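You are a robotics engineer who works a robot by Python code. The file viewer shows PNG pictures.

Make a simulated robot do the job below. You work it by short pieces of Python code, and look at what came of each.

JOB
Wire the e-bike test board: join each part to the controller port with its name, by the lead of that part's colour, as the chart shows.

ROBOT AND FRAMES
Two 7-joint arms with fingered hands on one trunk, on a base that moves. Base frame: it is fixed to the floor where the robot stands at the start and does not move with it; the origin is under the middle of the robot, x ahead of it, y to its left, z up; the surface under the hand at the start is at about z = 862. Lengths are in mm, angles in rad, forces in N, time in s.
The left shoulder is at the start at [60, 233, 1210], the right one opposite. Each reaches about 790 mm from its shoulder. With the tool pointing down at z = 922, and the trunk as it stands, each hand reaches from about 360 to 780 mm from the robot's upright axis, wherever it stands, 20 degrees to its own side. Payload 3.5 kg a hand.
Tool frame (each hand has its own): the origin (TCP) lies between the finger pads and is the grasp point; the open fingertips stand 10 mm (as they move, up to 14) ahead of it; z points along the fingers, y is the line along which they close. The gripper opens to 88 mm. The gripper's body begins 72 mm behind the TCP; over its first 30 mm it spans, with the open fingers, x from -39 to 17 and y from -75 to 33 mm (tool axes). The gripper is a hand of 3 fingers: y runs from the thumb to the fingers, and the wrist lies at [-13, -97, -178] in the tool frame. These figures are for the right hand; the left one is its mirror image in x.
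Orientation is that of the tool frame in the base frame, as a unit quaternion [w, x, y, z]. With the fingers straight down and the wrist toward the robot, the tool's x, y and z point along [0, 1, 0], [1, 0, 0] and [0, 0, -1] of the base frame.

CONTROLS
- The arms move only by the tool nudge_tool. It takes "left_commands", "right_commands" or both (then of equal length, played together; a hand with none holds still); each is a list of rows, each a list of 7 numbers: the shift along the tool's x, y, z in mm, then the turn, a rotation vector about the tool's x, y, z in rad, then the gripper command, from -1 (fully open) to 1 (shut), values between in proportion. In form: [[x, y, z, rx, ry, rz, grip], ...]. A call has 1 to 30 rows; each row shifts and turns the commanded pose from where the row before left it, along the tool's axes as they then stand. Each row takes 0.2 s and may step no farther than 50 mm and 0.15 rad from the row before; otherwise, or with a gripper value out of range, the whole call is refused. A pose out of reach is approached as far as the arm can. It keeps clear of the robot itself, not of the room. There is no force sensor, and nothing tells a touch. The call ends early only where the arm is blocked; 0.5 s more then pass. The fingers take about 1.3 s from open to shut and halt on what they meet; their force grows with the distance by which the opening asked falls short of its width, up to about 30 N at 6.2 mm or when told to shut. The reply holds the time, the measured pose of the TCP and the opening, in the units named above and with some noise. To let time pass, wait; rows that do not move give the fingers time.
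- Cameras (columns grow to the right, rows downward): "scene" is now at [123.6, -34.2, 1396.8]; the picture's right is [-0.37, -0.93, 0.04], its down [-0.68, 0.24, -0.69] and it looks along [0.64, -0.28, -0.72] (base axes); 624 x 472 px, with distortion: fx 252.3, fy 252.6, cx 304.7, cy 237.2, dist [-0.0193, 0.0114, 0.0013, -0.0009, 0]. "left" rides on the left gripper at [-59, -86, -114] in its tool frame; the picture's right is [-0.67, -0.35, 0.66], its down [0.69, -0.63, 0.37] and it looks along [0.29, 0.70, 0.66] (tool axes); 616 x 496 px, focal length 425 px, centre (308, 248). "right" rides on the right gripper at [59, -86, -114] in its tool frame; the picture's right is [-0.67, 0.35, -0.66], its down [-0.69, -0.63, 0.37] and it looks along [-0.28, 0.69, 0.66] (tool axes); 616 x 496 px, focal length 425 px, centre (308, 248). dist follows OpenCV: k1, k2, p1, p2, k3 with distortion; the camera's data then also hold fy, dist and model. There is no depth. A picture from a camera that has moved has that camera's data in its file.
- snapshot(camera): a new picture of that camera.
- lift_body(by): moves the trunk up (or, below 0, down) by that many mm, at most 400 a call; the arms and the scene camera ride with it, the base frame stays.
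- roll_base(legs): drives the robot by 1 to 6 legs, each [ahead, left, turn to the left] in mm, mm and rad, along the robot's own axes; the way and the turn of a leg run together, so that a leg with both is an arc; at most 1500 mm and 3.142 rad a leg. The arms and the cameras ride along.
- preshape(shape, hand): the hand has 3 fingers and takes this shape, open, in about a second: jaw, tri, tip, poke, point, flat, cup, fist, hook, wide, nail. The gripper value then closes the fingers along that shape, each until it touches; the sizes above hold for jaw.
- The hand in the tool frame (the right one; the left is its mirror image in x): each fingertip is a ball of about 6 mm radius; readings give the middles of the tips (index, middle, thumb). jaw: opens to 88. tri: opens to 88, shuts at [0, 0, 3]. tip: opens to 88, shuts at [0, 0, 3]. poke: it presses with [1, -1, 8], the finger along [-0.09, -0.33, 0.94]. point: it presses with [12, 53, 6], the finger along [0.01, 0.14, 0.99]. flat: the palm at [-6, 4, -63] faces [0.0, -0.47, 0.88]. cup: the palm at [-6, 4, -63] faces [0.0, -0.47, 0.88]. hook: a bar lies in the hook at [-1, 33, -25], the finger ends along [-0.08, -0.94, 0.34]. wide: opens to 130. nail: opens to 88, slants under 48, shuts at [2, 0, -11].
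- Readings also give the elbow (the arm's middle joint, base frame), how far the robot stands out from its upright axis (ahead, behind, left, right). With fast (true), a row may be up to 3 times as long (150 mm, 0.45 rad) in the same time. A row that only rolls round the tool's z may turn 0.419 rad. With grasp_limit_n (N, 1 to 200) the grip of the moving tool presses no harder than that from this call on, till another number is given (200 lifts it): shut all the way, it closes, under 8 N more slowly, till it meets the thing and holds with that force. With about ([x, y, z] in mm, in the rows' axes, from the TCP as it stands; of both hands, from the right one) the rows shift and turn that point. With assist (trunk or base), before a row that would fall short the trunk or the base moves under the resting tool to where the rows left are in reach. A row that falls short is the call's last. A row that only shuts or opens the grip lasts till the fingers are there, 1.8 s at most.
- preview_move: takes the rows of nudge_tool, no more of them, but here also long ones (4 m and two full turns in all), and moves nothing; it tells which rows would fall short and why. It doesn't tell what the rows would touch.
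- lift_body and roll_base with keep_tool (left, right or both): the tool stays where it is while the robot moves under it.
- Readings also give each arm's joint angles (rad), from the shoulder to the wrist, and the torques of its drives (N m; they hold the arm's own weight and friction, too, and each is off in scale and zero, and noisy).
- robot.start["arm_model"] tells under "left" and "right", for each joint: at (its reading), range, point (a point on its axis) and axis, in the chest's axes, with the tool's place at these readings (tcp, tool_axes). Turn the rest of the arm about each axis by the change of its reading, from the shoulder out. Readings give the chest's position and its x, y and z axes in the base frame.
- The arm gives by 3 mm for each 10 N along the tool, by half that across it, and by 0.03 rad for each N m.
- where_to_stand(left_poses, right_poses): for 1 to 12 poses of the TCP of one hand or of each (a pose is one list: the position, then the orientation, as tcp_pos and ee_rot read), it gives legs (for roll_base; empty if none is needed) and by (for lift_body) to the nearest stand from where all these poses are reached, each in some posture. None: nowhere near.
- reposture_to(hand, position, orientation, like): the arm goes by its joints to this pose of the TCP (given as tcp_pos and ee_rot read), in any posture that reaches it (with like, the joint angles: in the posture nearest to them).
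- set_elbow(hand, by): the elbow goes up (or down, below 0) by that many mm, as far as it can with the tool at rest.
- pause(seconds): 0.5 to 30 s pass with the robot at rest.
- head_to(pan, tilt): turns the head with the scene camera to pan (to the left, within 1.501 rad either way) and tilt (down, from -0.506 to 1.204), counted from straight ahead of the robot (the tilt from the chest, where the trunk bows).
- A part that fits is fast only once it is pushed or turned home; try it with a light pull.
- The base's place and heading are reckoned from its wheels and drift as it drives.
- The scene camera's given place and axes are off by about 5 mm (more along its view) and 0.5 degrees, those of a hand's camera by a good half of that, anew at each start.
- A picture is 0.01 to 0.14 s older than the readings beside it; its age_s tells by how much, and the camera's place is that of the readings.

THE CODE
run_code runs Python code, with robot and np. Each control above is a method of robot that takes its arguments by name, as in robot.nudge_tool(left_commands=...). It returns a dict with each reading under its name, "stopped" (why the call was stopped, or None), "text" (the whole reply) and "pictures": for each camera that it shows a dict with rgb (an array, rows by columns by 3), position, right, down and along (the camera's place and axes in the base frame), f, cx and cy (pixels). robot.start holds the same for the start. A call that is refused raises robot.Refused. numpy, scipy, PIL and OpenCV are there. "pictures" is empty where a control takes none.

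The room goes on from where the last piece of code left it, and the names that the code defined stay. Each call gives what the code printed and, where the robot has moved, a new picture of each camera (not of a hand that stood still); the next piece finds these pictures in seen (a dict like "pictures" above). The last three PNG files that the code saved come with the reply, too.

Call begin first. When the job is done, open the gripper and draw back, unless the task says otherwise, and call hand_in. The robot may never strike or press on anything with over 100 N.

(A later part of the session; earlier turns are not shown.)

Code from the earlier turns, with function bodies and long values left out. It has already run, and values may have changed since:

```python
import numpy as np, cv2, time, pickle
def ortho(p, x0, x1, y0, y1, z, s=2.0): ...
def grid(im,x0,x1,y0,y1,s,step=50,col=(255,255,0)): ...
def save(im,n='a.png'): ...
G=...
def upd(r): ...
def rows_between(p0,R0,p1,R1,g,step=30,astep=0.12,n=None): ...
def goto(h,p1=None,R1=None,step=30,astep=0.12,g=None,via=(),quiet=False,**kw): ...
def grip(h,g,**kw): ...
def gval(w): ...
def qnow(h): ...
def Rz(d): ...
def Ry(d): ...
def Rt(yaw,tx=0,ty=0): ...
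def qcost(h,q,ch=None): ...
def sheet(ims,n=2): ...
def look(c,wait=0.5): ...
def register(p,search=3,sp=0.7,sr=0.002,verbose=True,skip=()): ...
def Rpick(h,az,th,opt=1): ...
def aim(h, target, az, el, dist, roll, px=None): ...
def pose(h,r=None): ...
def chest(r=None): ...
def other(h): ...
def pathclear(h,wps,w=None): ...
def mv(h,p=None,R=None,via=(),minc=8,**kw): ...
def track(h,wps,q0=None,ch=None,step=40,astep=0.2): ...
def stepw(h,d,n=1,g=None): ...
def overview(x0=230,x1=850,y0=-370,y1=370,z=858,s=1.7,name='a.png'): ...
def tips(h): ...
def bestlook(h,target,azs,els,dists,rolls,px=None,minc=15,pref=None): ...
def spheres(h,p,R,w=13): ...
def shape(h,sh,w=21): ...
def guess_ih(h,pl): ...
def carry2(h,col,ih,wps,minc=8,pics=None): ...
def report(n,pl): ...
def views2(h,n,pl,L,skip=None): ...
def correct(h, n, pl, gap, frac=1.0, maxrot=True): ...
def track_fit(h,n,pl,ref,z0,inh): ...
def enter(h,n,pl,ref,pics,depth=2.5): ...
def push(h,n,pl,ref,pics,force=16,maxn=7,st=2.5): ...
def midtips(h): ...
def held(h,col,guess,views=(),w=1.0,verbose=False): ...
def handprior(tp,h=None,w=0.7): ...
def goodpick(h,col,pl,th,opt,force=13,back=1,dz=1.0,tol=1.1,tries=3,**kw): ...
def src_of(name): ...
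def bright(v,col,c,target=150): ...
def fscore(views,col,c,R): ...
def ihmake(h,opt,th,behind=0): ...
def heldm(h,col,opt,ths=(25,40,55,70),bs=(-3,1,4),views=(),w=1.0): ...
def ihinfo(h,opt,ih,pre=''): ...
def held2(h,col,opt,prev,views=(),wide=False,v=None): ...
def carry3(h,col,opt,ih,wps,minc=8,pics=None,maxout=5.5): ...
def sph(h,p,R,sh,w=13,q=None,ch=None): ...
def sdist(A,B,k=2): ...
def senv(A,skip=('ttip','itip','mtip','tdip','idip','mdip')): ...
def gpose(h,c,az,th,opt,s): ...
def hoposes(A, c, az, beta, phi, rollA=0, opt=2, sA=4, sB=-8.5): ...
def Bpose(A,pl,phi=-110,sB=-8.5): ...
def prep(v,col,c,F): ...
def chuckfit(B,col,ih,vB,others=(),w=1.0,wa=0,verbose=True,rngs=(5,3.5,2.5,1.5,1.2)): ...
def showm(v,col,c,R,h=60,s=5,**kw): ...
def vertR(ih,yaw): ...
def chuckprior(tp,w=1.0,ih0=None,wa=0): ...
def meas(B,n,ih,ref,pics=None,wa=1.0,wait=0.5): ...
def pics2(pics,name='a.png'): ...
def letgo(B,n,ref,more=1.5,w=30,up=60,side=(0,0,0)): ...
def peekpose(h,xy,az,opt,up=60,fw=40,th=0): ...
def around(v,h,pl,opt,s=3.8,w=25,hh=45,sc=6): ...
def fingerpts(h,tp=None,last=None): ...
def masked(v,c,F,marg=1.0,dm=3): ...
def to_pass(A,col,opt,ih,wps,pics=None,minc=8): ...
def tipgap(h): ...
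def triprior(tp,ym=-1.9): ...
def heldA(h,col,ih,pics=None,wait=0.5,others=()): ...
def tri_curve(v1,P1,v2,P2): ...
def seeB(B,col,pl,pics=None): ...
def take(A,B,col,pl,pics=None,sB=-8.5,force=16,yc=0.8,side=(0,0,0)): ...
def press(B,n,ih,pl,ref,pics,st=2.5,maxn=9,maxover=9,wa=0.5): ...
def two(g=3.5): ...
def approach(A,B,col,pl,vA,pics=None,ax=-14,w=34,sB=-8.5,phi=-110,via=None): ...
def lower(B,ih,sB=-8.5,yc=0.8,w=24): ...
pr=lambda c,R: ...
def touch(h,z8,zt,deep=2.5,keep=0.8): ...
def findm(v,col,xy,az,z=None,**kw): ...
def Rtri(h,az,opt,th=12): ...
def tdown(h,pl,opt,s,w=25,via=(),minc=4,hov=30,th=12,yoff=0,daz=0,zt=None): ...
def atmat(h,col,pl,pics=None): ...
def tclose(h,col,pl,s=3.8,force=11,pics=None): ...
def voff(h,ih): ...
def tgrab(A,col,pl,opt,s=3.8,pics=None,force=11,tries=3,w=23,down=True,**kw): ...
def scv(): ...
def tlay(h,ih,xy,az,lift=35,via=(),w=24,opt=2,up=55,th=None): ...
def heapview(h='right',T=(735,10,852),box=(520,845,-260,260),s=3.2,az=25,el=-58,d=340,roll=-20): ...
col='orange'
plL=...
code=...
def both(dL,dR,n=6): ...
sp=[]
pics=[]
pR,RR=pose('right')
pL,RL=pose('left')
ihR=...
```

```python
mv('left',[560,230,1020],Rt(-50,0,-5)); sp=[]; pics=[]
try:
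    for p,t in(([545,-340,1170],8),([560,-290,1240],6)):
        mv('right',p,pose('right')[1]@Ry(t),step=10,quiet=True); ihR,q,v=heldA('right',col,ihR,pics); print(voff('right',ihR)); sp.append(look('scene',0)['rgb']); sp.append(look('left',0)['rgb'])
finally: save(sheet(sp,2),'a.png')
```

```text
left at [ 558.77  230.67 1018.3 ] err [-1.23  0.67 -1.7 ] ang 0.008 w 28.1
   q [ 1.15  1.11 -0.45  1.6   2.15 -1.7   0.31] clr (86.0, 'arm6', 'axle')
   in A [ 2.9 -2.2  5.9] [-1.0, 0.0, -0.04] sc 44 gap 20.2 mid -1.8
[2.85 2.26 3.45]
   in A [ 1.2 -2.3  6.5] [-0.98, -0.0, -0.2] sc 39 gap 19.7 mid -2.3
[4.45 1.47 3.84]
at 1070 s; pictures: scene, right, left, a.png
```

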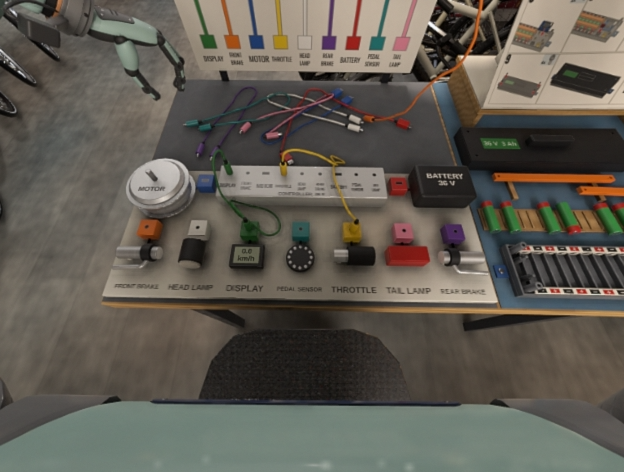

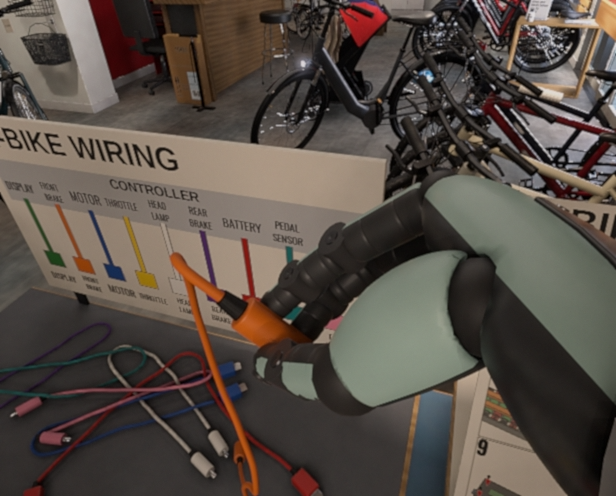

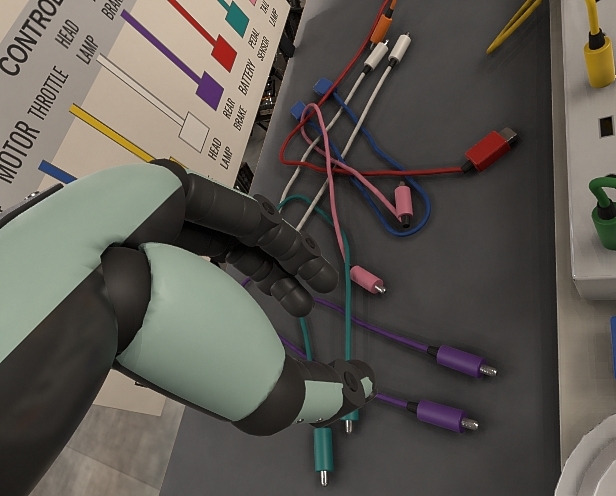

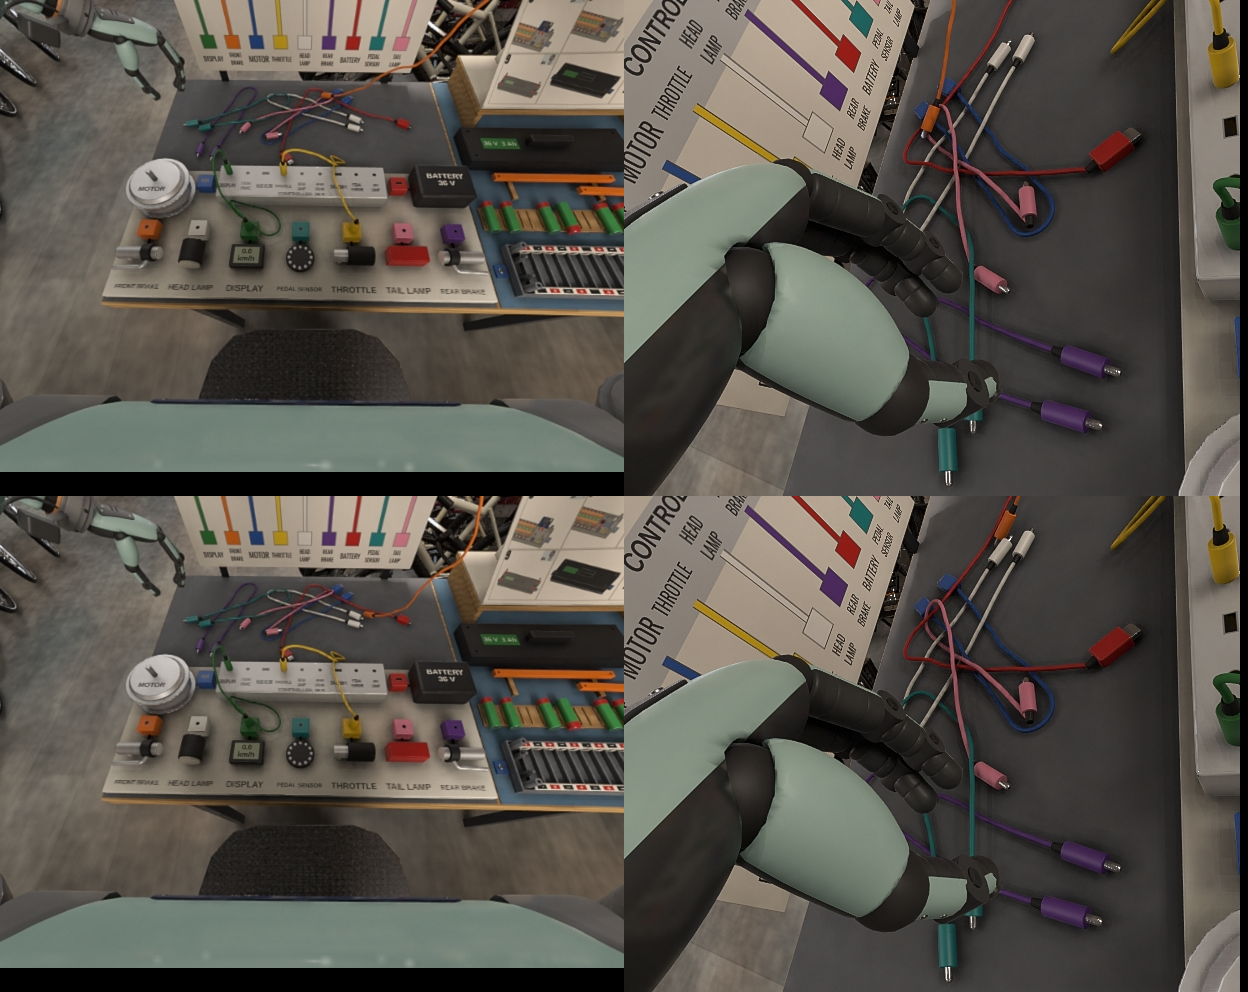

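```python
sp=[]
R=pose('right')[1]
mv('right',[545,-290,1080],R@Ry(-15),step=14,quiet=True); print(tipgap('right')); sp.append(scv())
mv('right',[560,-285,950],R@Ry(-30),step=14,quiet=True); print(tipgap('right')); sp.append(scv())
Rn=Rpick('right',-95,-8,2); mv('right',[570,-290,885],Rn,step=10,quiet=True,minc=4); goto('right',[570,-290,863],Rn,step=5); print(tipgap('right'))
grip('right',gval(26)); goto('right',[570,-290,930],Rn,step=10)
mv('right',[520,-300,1020],Rt(40)); sc=overview(x0=480)
```

```text
(np.float64(19.5), np.float64(-1.8499999999999996))
(np.float64(19.5), np.float64(-1.8499999999999996))
right at [ 569.6  -288.62  864.6 ] err [-0.4   1.38  1.6 ] ang 0.009 w 5.5
(np.float64(20.0), np.float64(-2.0999999999999996))
right at [ 569.16 -289.89  929.8 ] err [-0.84  0.11 -0.2 ] ang 0.007 w 26.5
right at [ 520.08 -300.95 1016.5 ] err [ 0.08 -0.95 -3.5 ] ang 0.009 w 26.5
   q [ 1.02  1.47 -0.52  1.86  2.08 -1.38  0.35] clr (54.7, 'ttip', 'bat')
at 1083 s; pictures: scene, right, a.png
```

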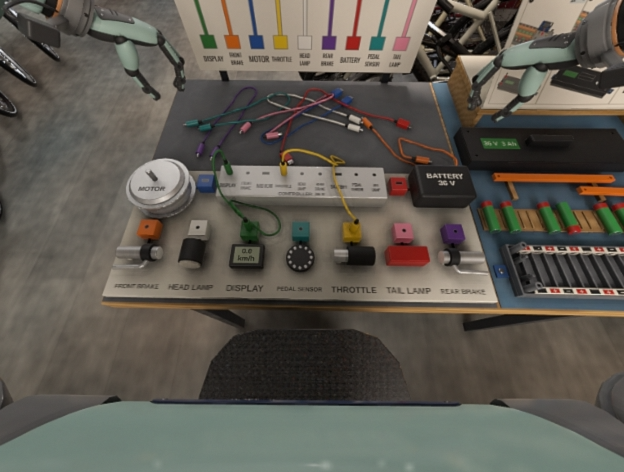

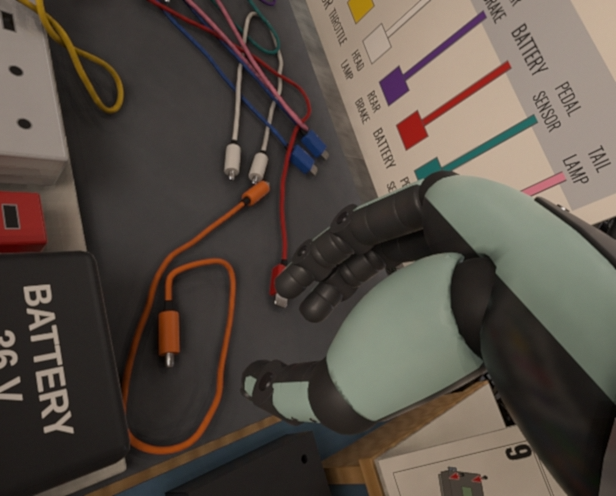

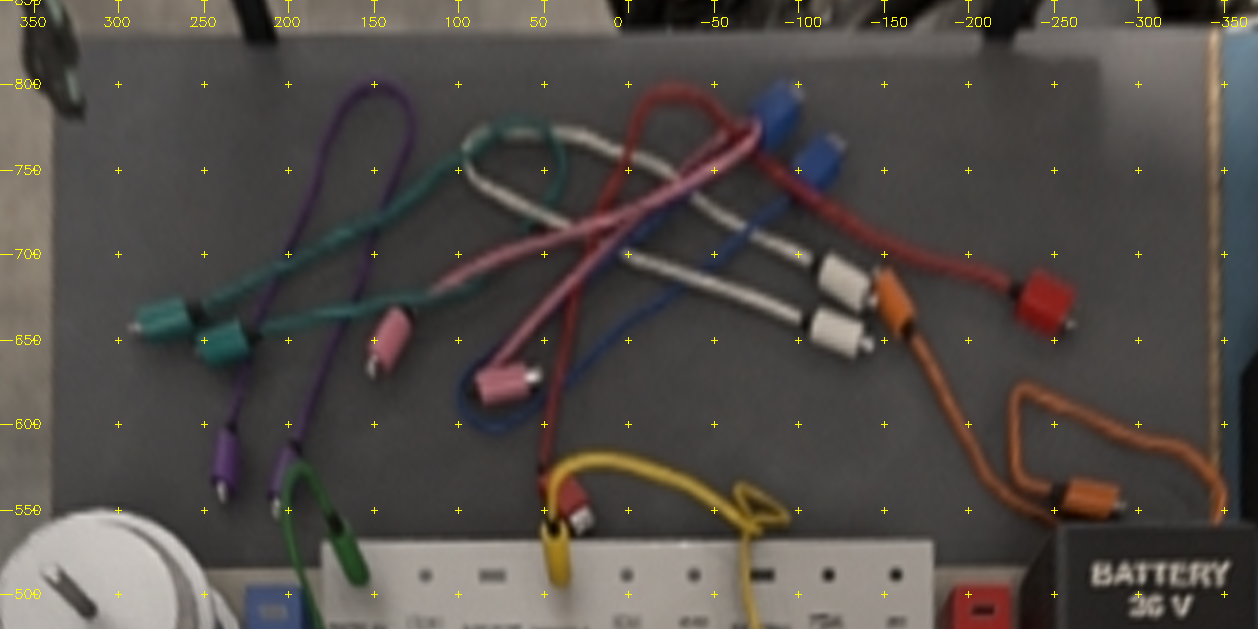

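```python
code='''
def touch(h,z8,zt,deep=4,keep=1.6):
    D=z8-zt+deep; stepw(h,[0,0,-D],4); z0=pose(h)[0][2]; upd(robot.pause(seconds=0.5)); z0=(z0+pose(h)[0][2])/2; over=D-(z8-z0)
    if over>keep+0.3: stepw(h,[0,0,over-keep],1)
    print('   touch at %.1f over %.1f now %.1f'%(z0,over,pose(h)[0][2])); G.ztouch=z0
def standby(A,c,az,beta,w=34):
    B=other(A); m=1 if B=='right' else -1; _,(pB,RB)=hoposes(A,c,az,beta,-110)
    if abs(G.last[B+'_grip_width']-w)>3: grip(B,gval(w))
    p=pB+RB@[70*m,0,-40]+[0,-40*m,25]; mv(B,p,RB,quiet=True); tr=track(B,[(pB,RB)]); print('standby',qnow(B),None if tr is None else round(qcost(B,tr[-1]),2))
'''
open('lib66.py','w').write(code); exec(code)
upd(robot.lift_body(by=1170-chest()[0][2],keep_tool='both')); A='right'; B='left'; col='orange'; pics=[]
PASS=([545,-70,990],-70,52)
standby(A,*PASS)
try:
    grip(A,gval(23)); p,R=peekpose(A,(565,-270),-95,2,up=80,fw=35); mv(A,p,R,quiet=True)
    pl,vv=findm(look(A),col,(557,-270),-95); pics.append(showm(vv,col,*pl,h=55,s=3)); save(around(vv,A,pl,2,w=22),'b.png')
finally: save(sheet(pics,5),'a.png')
```

```text
standby [ 0.78  0.52 -0.36  1.86  1.91 -1.25 -0.46] 0.56
orange at [ 554.41 -269.4   858.42] az -101.9 sc [119, 119, 119, 119]
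at 1091 s; pictures: scene, right, left, b.png, a.png
```

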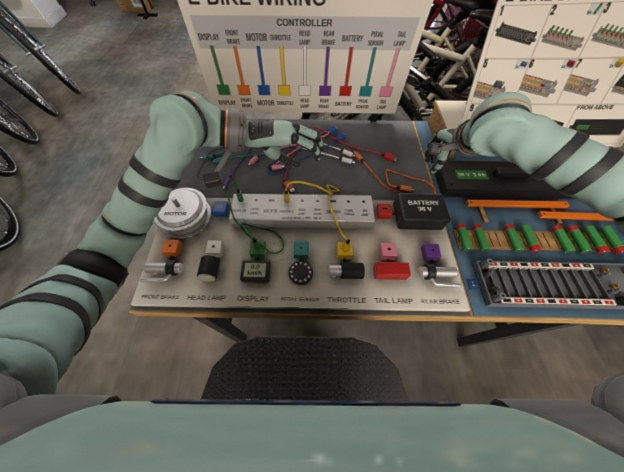

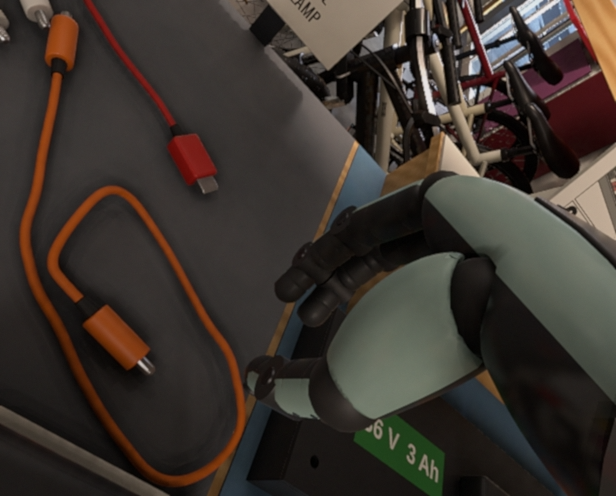

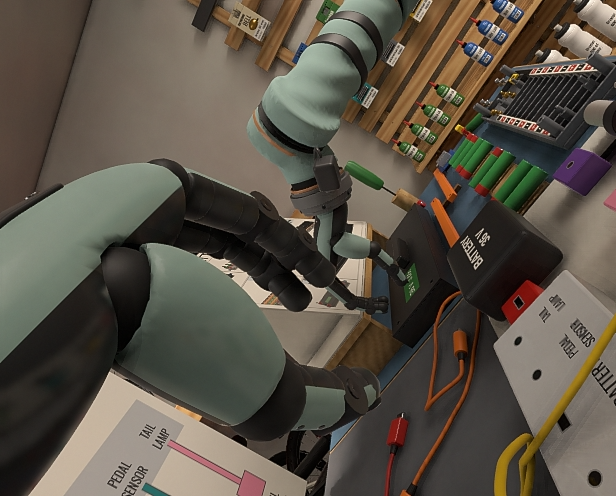

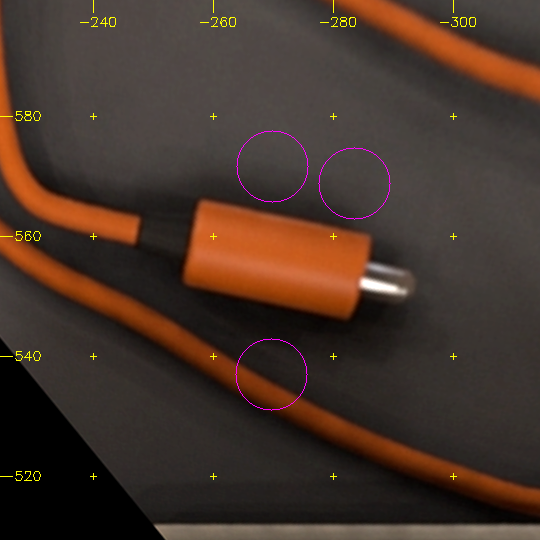

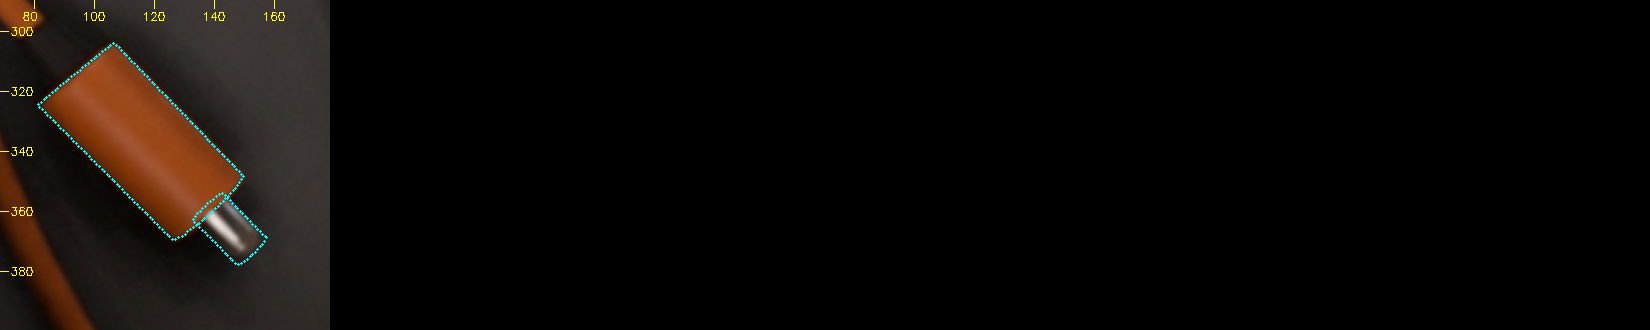

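```python
pics=[]
try: ih,q,v=tgrab(A,col,pl,2,s=3.5,pics=pics,th=2,w=21,yoff=2,minc=2)
finally: save(sheet(pics,5),'a.png')
```

```text
touch at 862.8 over 6.0 now 863.4
   down err [1.27 2.16 2.68] [ 0.87  0.99 -0.9   1.77  0.99 -1.49  1.62]
   at mat: c [ 7.59 -6.51  2.62] skew -4.1 s 7.2 sc 84
   at mat: c [ 4.31 -1.8   2.82] skew -4.5 s 4.2 sc 76
width 6.4 [[6.6, 9.2, 2.9], [-6.7, 6.2, 2.7], [-0.5, -12.4, 2.6]]
   in A [ 4.3 -2.4  7.7] [-0.98, -0.01, 0.2] sc 66 gap 20.8 mid -2.1
   closed at z 862.4 offs [3.8 6.7 6.1] w 6.7 i [6.6 9.2 2.9] m [-6.1  7.4  3.1] t [  0.1 -12.5   2.3]
   at mat: c [ 5.31 -5.14  2.66] skew -9.4 s 4.6 sc 77
   at mat: c [ 3.34 -1.53  2.8 ] skew -10.7 s 3.2 sc 71
width 2.8 [[7.1, 8.4, 2.4], [-7.9, 6.1, 4.0], [0.5, -12.4, 2.4]]
   in A [ 3.5 -2.1  8.7] [-0.98, -0.01, 0.2] sc 46 gap 18.6 mid -1.6
   closed at z 864.4 offs [4.7 7.5 7. ] w 2.5 i [7.1 8.4 2.4] m [-8.5  7.1  3.8] t [  0.3 -10.9   2.8]
   at mat: c [ 5.24 -4.47  2.7 ] skew -9.6 s 4.6 sc 78
   at mat: c [ 4.01 -1.29  2.8 ] skew -9.7 s 3.9 sc 77
width 1.8 [[8.2, 9.3, 3.9], [-8.1, 7.0, 4.1], [-1.2, -12.2, 4.5]]
   in A [ 2.7 -1.6  9. ] [-1.0, 0.0, 0.09] sc 43 gap 18.6 mid -1.0
   closed at z 864.3 offs [5.4 6.7 6.9] w 3.0 i [8.1 9.5 3.4] m [-6.5  7.2  2.9] t [ -1.2 -10.3   3. ]
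at 1123 s; pictures: scene, right, a.png
```

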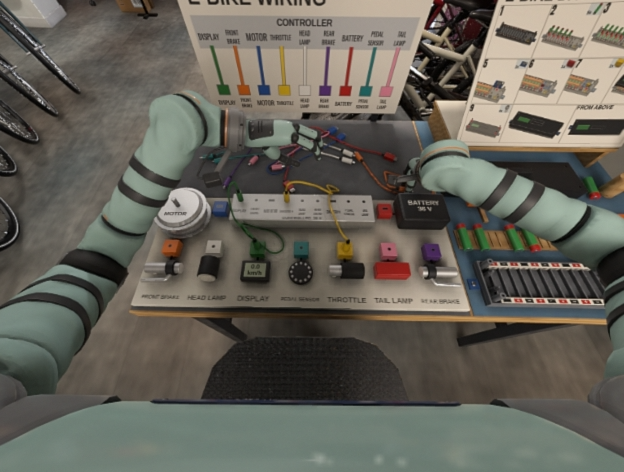

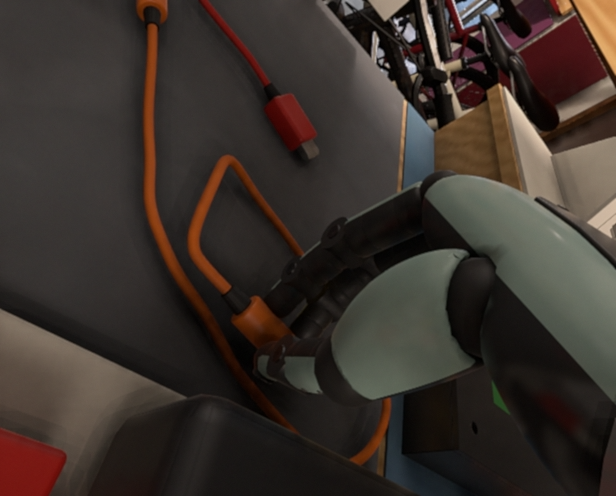

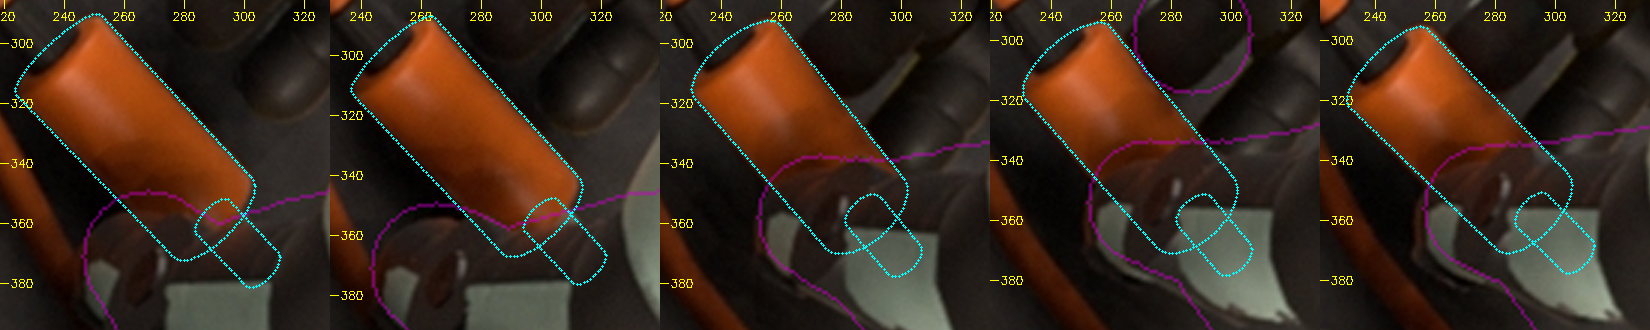

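```python
pics=[]
p,R=pose(A); Rn=Rz(10)@R
goto(A,p+[20,14,-3],Rn,step=5); goto(A,[p[0]+20,p[1]+14,866],Rn,step=4); grip(A,gval(24)); stepw(A,[0,0,14],2)
try:
    pl,vv=findm(look(A),col,(p[0]+20,p[1]+16),-95,r=5); pics.append(showm(vv,col,*pl,h=55,s=3)); save(around(vv,A,pl,2,w=22),'b.png')
    ih,q,v=tgrab(A,col,pl,2,s=3.5,pics=pics,th=2,w=22,minc=2,hov=18,tries=2)
finally: save(sheet(pics,5),'a.png')
```

```text
right at [ 564.7  -249.73  870.4 ] err [-0.6   1.15 -0.1 ] ang 0.003 w 3.0
right at [ 565.84 -250.69  866.2 ] err [0.53 0.19 0.2 ] ang 0.003 w 3.0
orange at [ 557.48 -247.2   858.38] az -106.5 sc [75, 75, 75, 75]
   touch at 862.5 over 5.8 now 863.1
   down err [ 1.68 -0.74  2.38] [ 0.9   0.92 -0.91  1.76  1.   -1.62  1.76]
   at mat: c [ 5.62 -4.16  2.79] skew -0.4 s 5.6 sc 83
   at mat: c [3.06 0.71 2.98] skew -0.0 s 3.1 sc 105
width 5.7 [[7.5, 4.6, 3.4], [-8.1, 5.2, 2.8], [0.2, -15.7, 3.8]]
   in A [ 2.5 -5.3  6.9] [-0.99, -0.01, 0.15] sc 60 gap 21.5 mid -4.9
   closed at z 863.0 offs [2.9 5.2 4.9] w 5.2 i [6.7 6.4 3.1] m [-8.1  5.2  2.8] t [  0.2 -15.7   3.8]
   at mat: c [ 4.55 -6.57  2.49] skew -5.6 s 4.0 sc 83
   at mat: c [ 4.1  -1.23  3.  ] skew -6.4 s 4.0 sc 92
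width 4.2 [[6.8, 4.8, 4.2], [-7.9, 4.2, 2.5], [-1.6, -16.2, 3.3]]
   in A [ 4.3 -6.3  7.7] [-1.0, 0.01, 0.02] sc 54 gap 20.1 mid -5.4
   closed at z 863.7 offs [4.4 4.7 5.4] w 3.7 i [7.7 4.  4.4] m [-7.7  5.2  2.7] t [ -1.8 -15.5   2.7]
at 1149 s; pictures: scene, right, b.png, a.png
```

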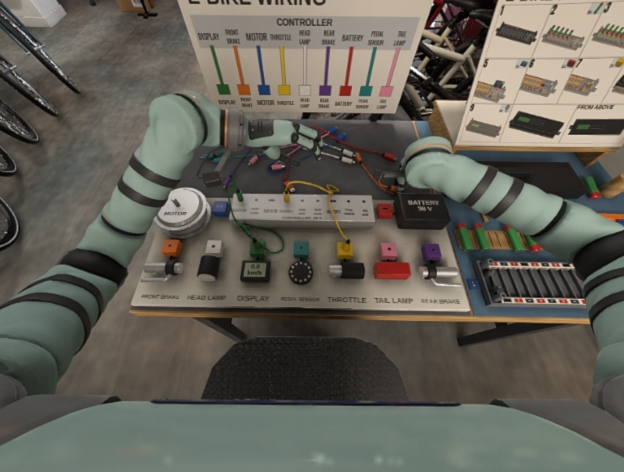

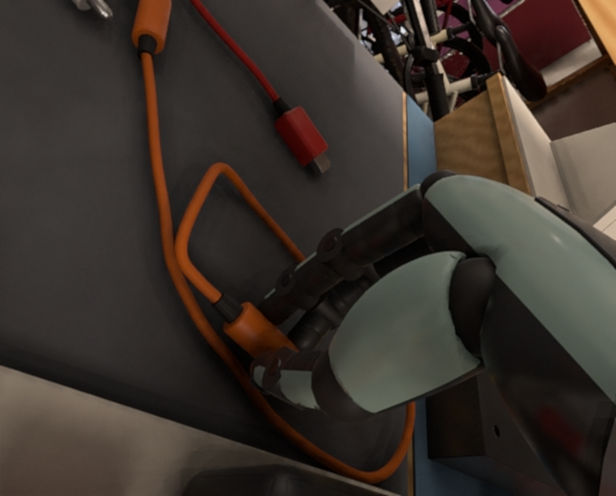

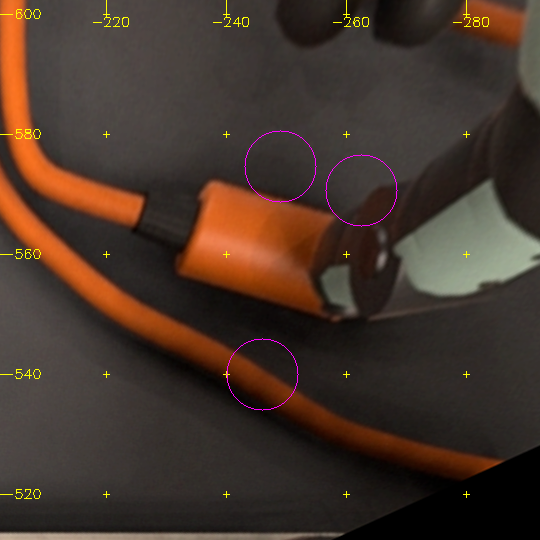

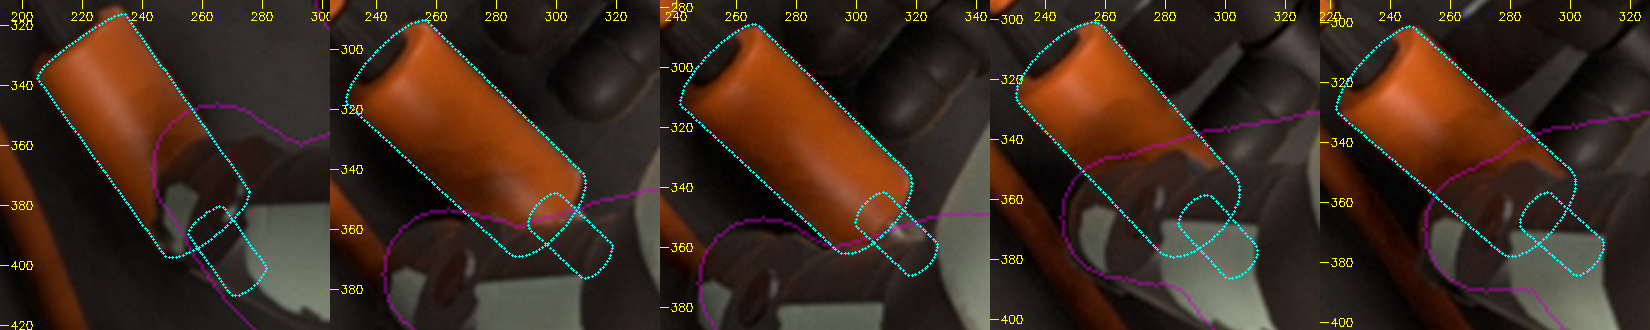

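```python
pics=[]
p,R=pose(A); Rn=Rpick(A,-88,0,2)
mv(A,[572,-150,880],Rn,via=[(p+[5,15,8],R)],step=10,minc=3); print(tipgap(A)); goto(A,[572,-145,866],Rn,step=4); grip(A,gval(24)); stepw(A,[0,-30,45],4)
pl,vv=findm(look(A),col,(570,-143),-90); save(sheet([showm(vv,col,*pl,h=55,s=5),around(vv,A,pl,2,w=22)]),'b.png')
```

```text
right at [ 571.44 -147.89  880.4 ] err [-0.56  2.11  0.4 ] ang 0.005 w 0.3
   q [ 1.02  0.76 -0.95  1.68  1.04 -1.51  1.49] clr (21.0, 'itip', 'table')
(np.float64(4.3), np.float64(-1.4500000000000002))
right at [ 573.39 -145.82  866.1 ] err [ 1.39 -0.82  0.1 ] ang 0.004 w 0.3
orange at [ 570.  -143.   858.3] az -90.0 sc [0, 0, 0, 0]
at 1156 s; pictures: scene, right, b.png
```

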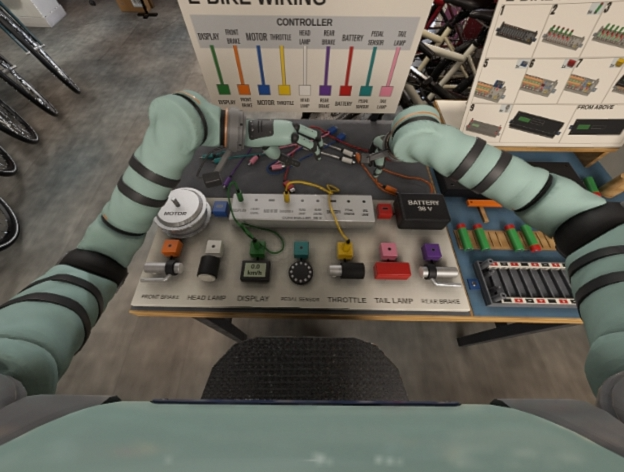

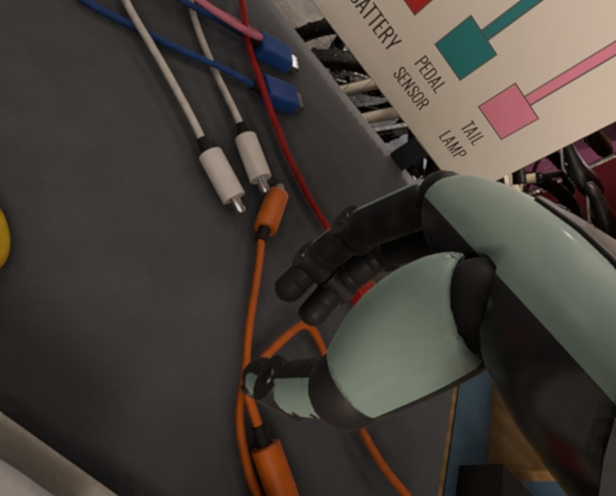

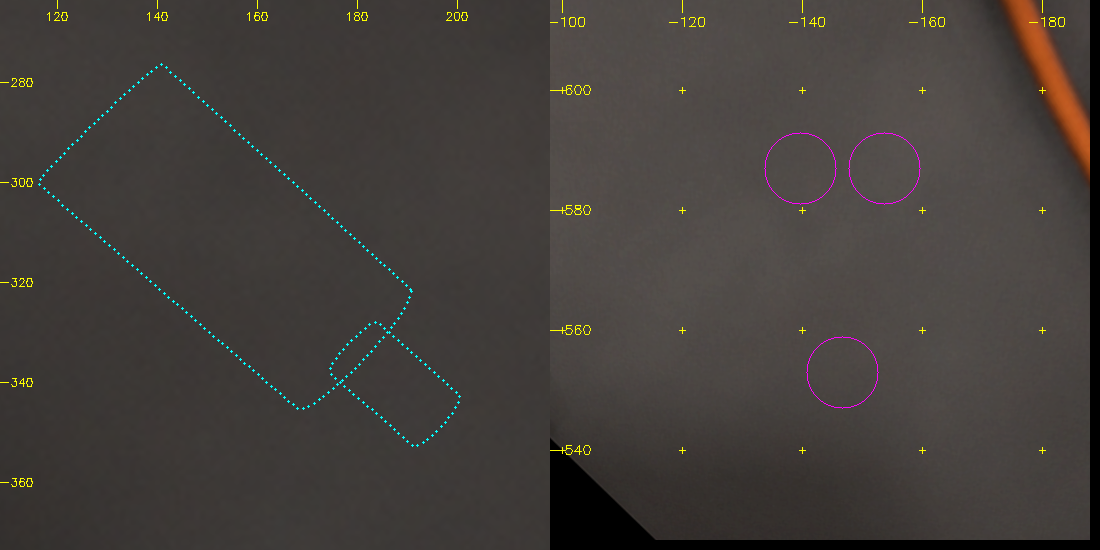

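```python
p,R=aim(A,[590,-225,852],15,-62,250,-15,(160,190)); mv(A,p,R,quiet=True); v=register(look(A),verbose=False)
box=(500,720,-370,-80); save(np.clip(grid(ortho(v,*box,855,4.5),*box,4.5,20)*1.4,0,255).astype(np.uint8),'a.png')
```

```text
at 1158 s; pictures: scene, right, a.png
```

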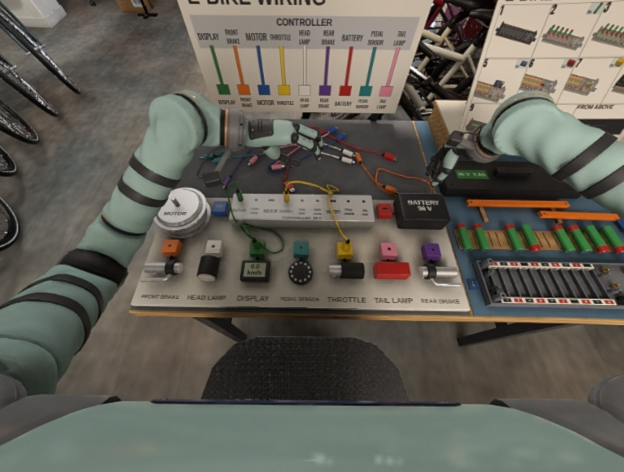

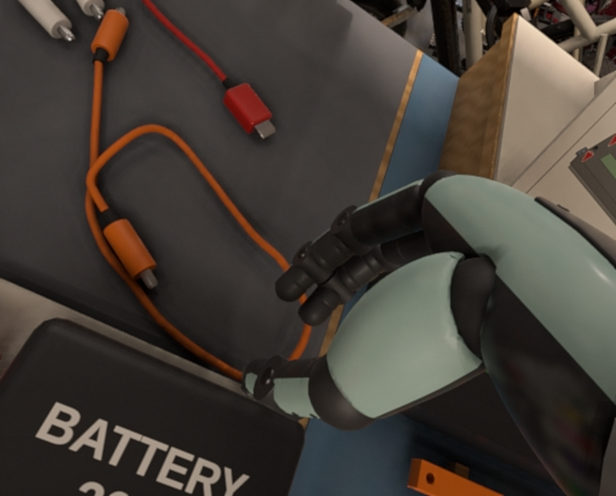

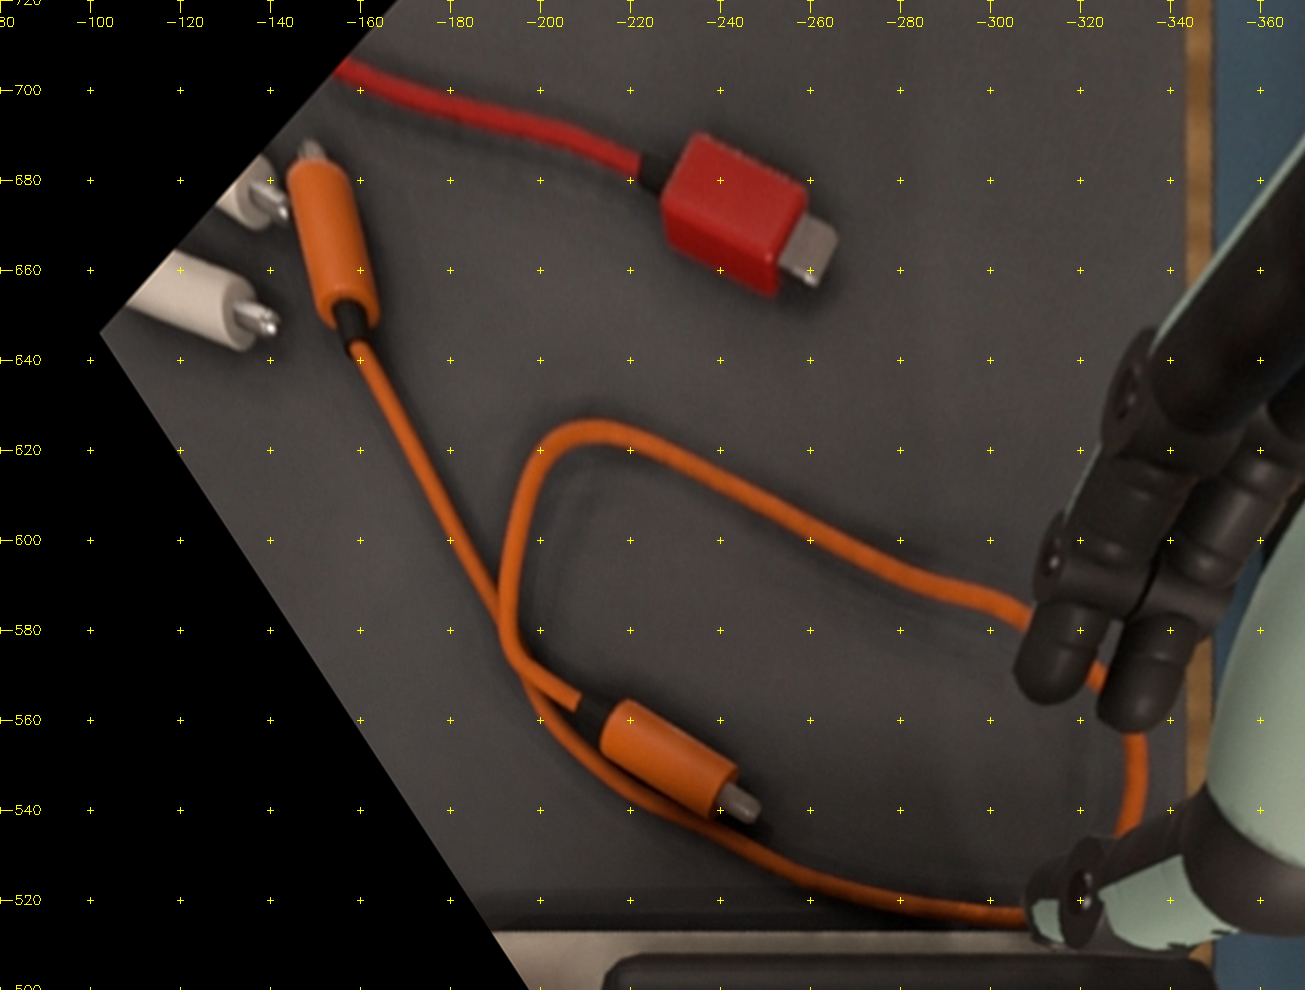

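```python
grip(A,gval(3)); R=Rtri(A,-45,2,0)
mv(A,[641,-184,890],R,quiet=True); goto(A,[641,-184,869],R,step=7); touch(A,pose(A)[0][2],860.3,deep=2,keep=1.0)
sp=[]
for d in([-30,30,0],[-35,15,0],[-25,5,0]):
    stepw(A,d,8); print(pose(A)[0]); sp.append(look(A)['rgb'])
stepw(A,[8,-8,50],5); save(sheet(sp,3),'b.png')
p,R=aim(A,[590,-180,852],15,-62,270,-15,(160,190)); mv(A,p,R,quiet=True); v=register(look(A),verbose=False)
box=(500,720,-340,-50); save(np.clip(grid(ortho(v,*box,855,3.5),*box,3.5,20)*1.4,0,255).astype(np.uint8),'a.png')
```

```text
right at [ 640.26 -184.36  868.6 ] err [-0.74 -0.36 -0.4 ] ang 0.006 w 2.3
   touch at 860.5 over 2.2 now 859.8
[ 610.28 -154.91  860.8 ]
[ 575.43 -140.61  860.8 ]
[ 552.17 -136.29  861.1 ]
at 1177 s; pictures: scene, right, b.png, a.png
```

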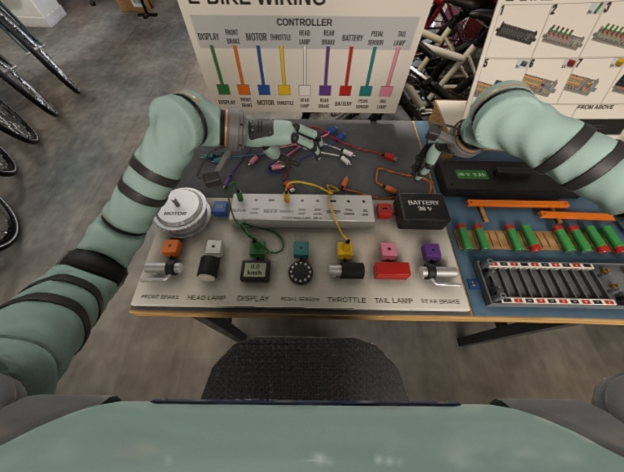

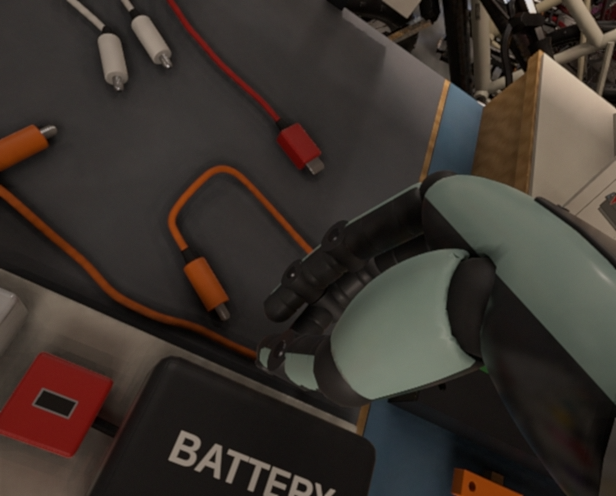

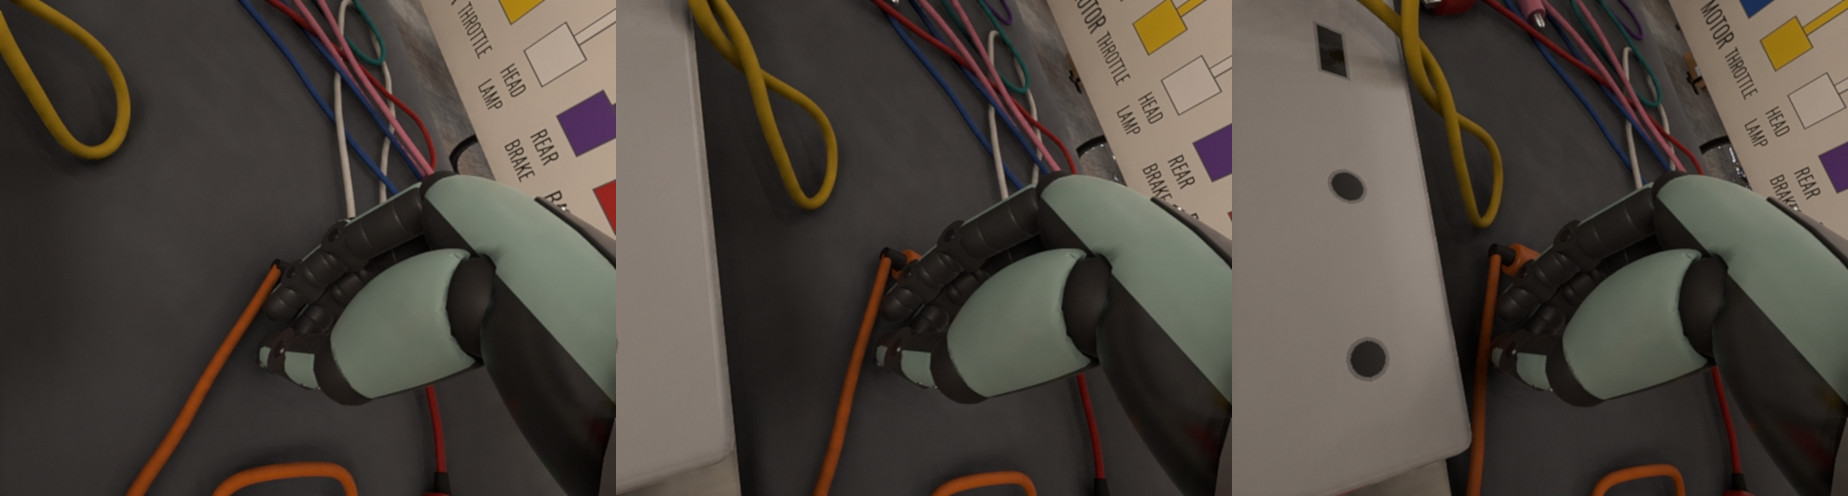

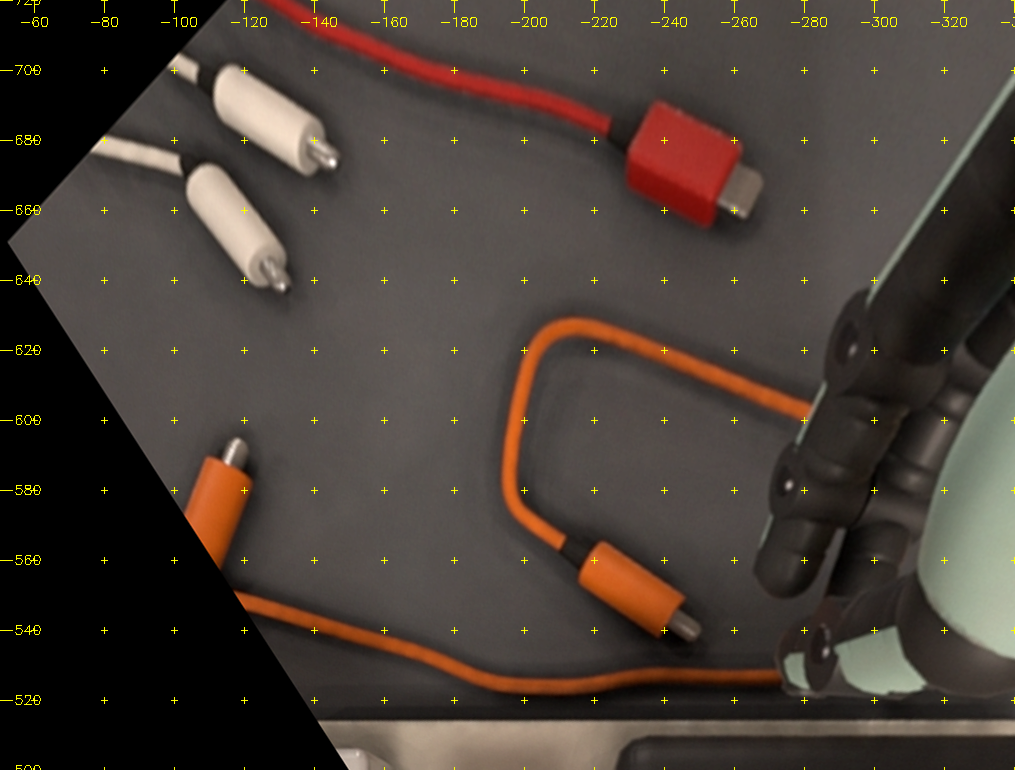

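```python
pics=[]
try:
    grip(A,gval(23)); p,R=peekpose(A,(573,-110),-25,2,up=60,fw=35); mv(A,p,R,quiet=True,minc=5)
    pl,vv=findm(look(A),col,(573,-110),-22); pics.append(showm(vv,col,*pl,h=55,s=3)); save(around(vv,A,pl,2,w=22),'b.png')
    ih,q,v=tgrab(A,col,pl,2,s=3.5,pics=pics,th=2,w=22,minc=2,tries=2)
finally: save(sheet(pics,5),'a.png')
```

```text
orange at [ 570.68 -110.43  858.22] az -21.0 sc [115, 115, 115, 115]
   touch at 859.8 over 3.1 now 861.1
   down err [-0.75  0.07  0.38] [ 0.96  0.62 -0.71  1.32  1.68 -1.26 -0.29]
   at mat: c [ 1.94 -1.32  2.95] skew -0.2 s 1.9 sc 89
   at mat: c [ 2.69 -0.93  2.91] skew -0.3 s 2.7 sc 89
width 7.1 [[7.3, 8.4, 2.9], [-7.5, 7.6, 3.3], [0.1, -13.1, 3.1]]
   in A [ 2.2 -3.3  5.2] [-1.0, 0.02, 0.09] sc 65 gap 21.1 mid -2.5
   closed at z 860.4 offs [1.5 2.9 3.1] w 7.1 i [7.3 8.4 2.9] m [-7.5  7.6  3.3] t [  0.1 -13.1   3.1]
   at mat: c [ 3.23 -4.32  2.71] skew -2.5 s 3.1 sc 83
   at mat: c [ 3.01 -1.69  2.83] skew -2.4 s 3.0 sc 91
width 0.0 [[8.0, 5.7, 3.5], [-7.9, 6.0, 1.9], [0.1, -14.1, 3.9]]
   in A [ 3.2 -4.9  5.8] [-1.0, 0.02, -0.0] sc 57 gap 20.0 mid -4.1
   closed at z 861.9 offs [2.6 2.6 3.5] w 0.0 i [8.  5.7 3.5] m [-6.   5.8  4.1] t [ -0.4 -13.8   4. ]
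at 1201 s; pictures: scene, right, b.png, a.png
```

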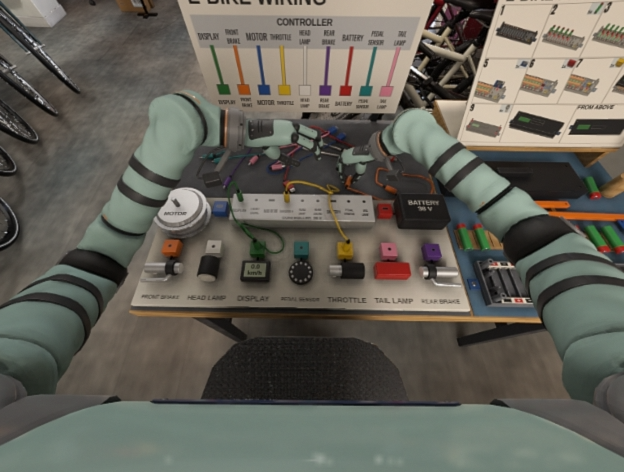

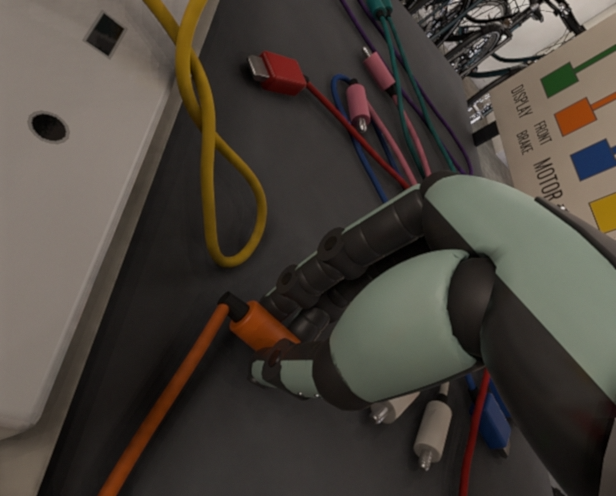

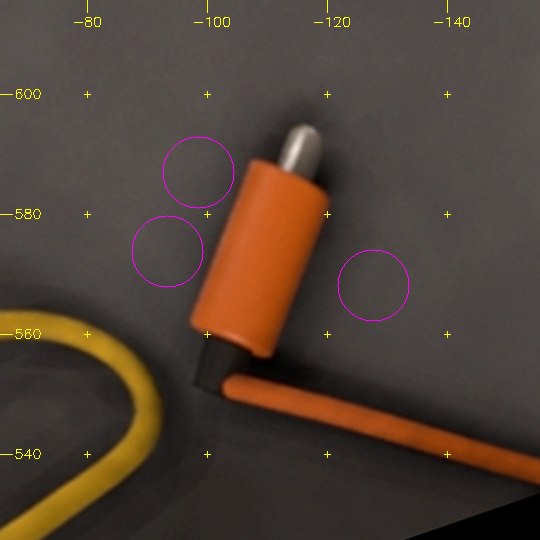

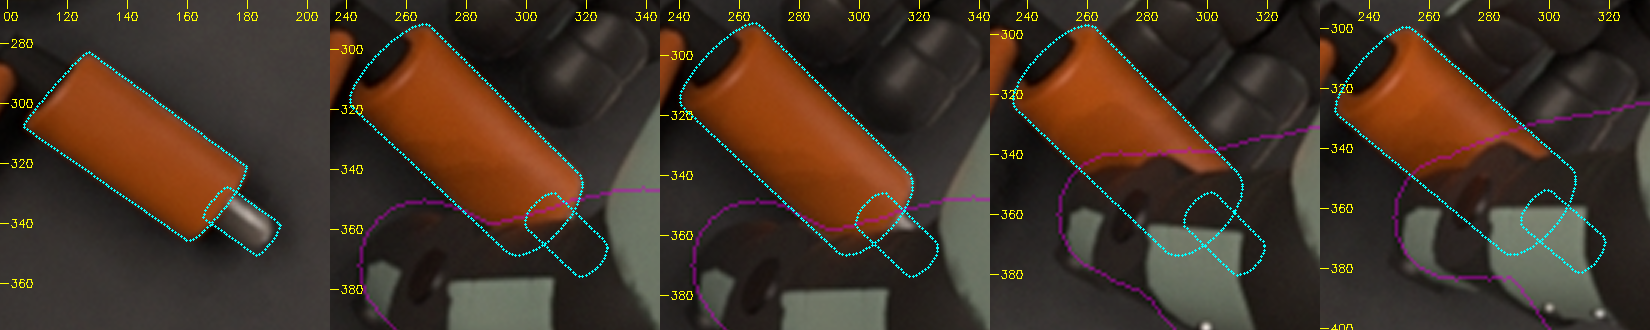

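```python
pics=[]
try:
    ih,pl,vA=to_pass(A,col,2,ih,[([570,-115,915],-35,10)],pics)
    if ih[0][2]<7: ih,pl,vA=to_pass(A,col,2,ih,[PASS],pics,minc=4)
finally: save(sheet(pics,5),'a.png')
```

```text
[ 575. -117.  916.]   in A [ 3.4 -4.5  6.3] [-1.0, 0.0, 0.01] sc 35 gap 19.9 mid -4.2
   q [ 1.06  0.69 -0.71  1.33  1.82 -1.37  0.09]
[547. -75. 988.]   in A [ 2.6 -3.5  8. ] [-1.0, 0.01, -0.06] sc 14 gap 19.2 mid -3.4
   q [ 0.89  0.78 -0.6   1.59  1.84 -1.    0.82]
at 1207 s; pictures: scene, right, a.png
```

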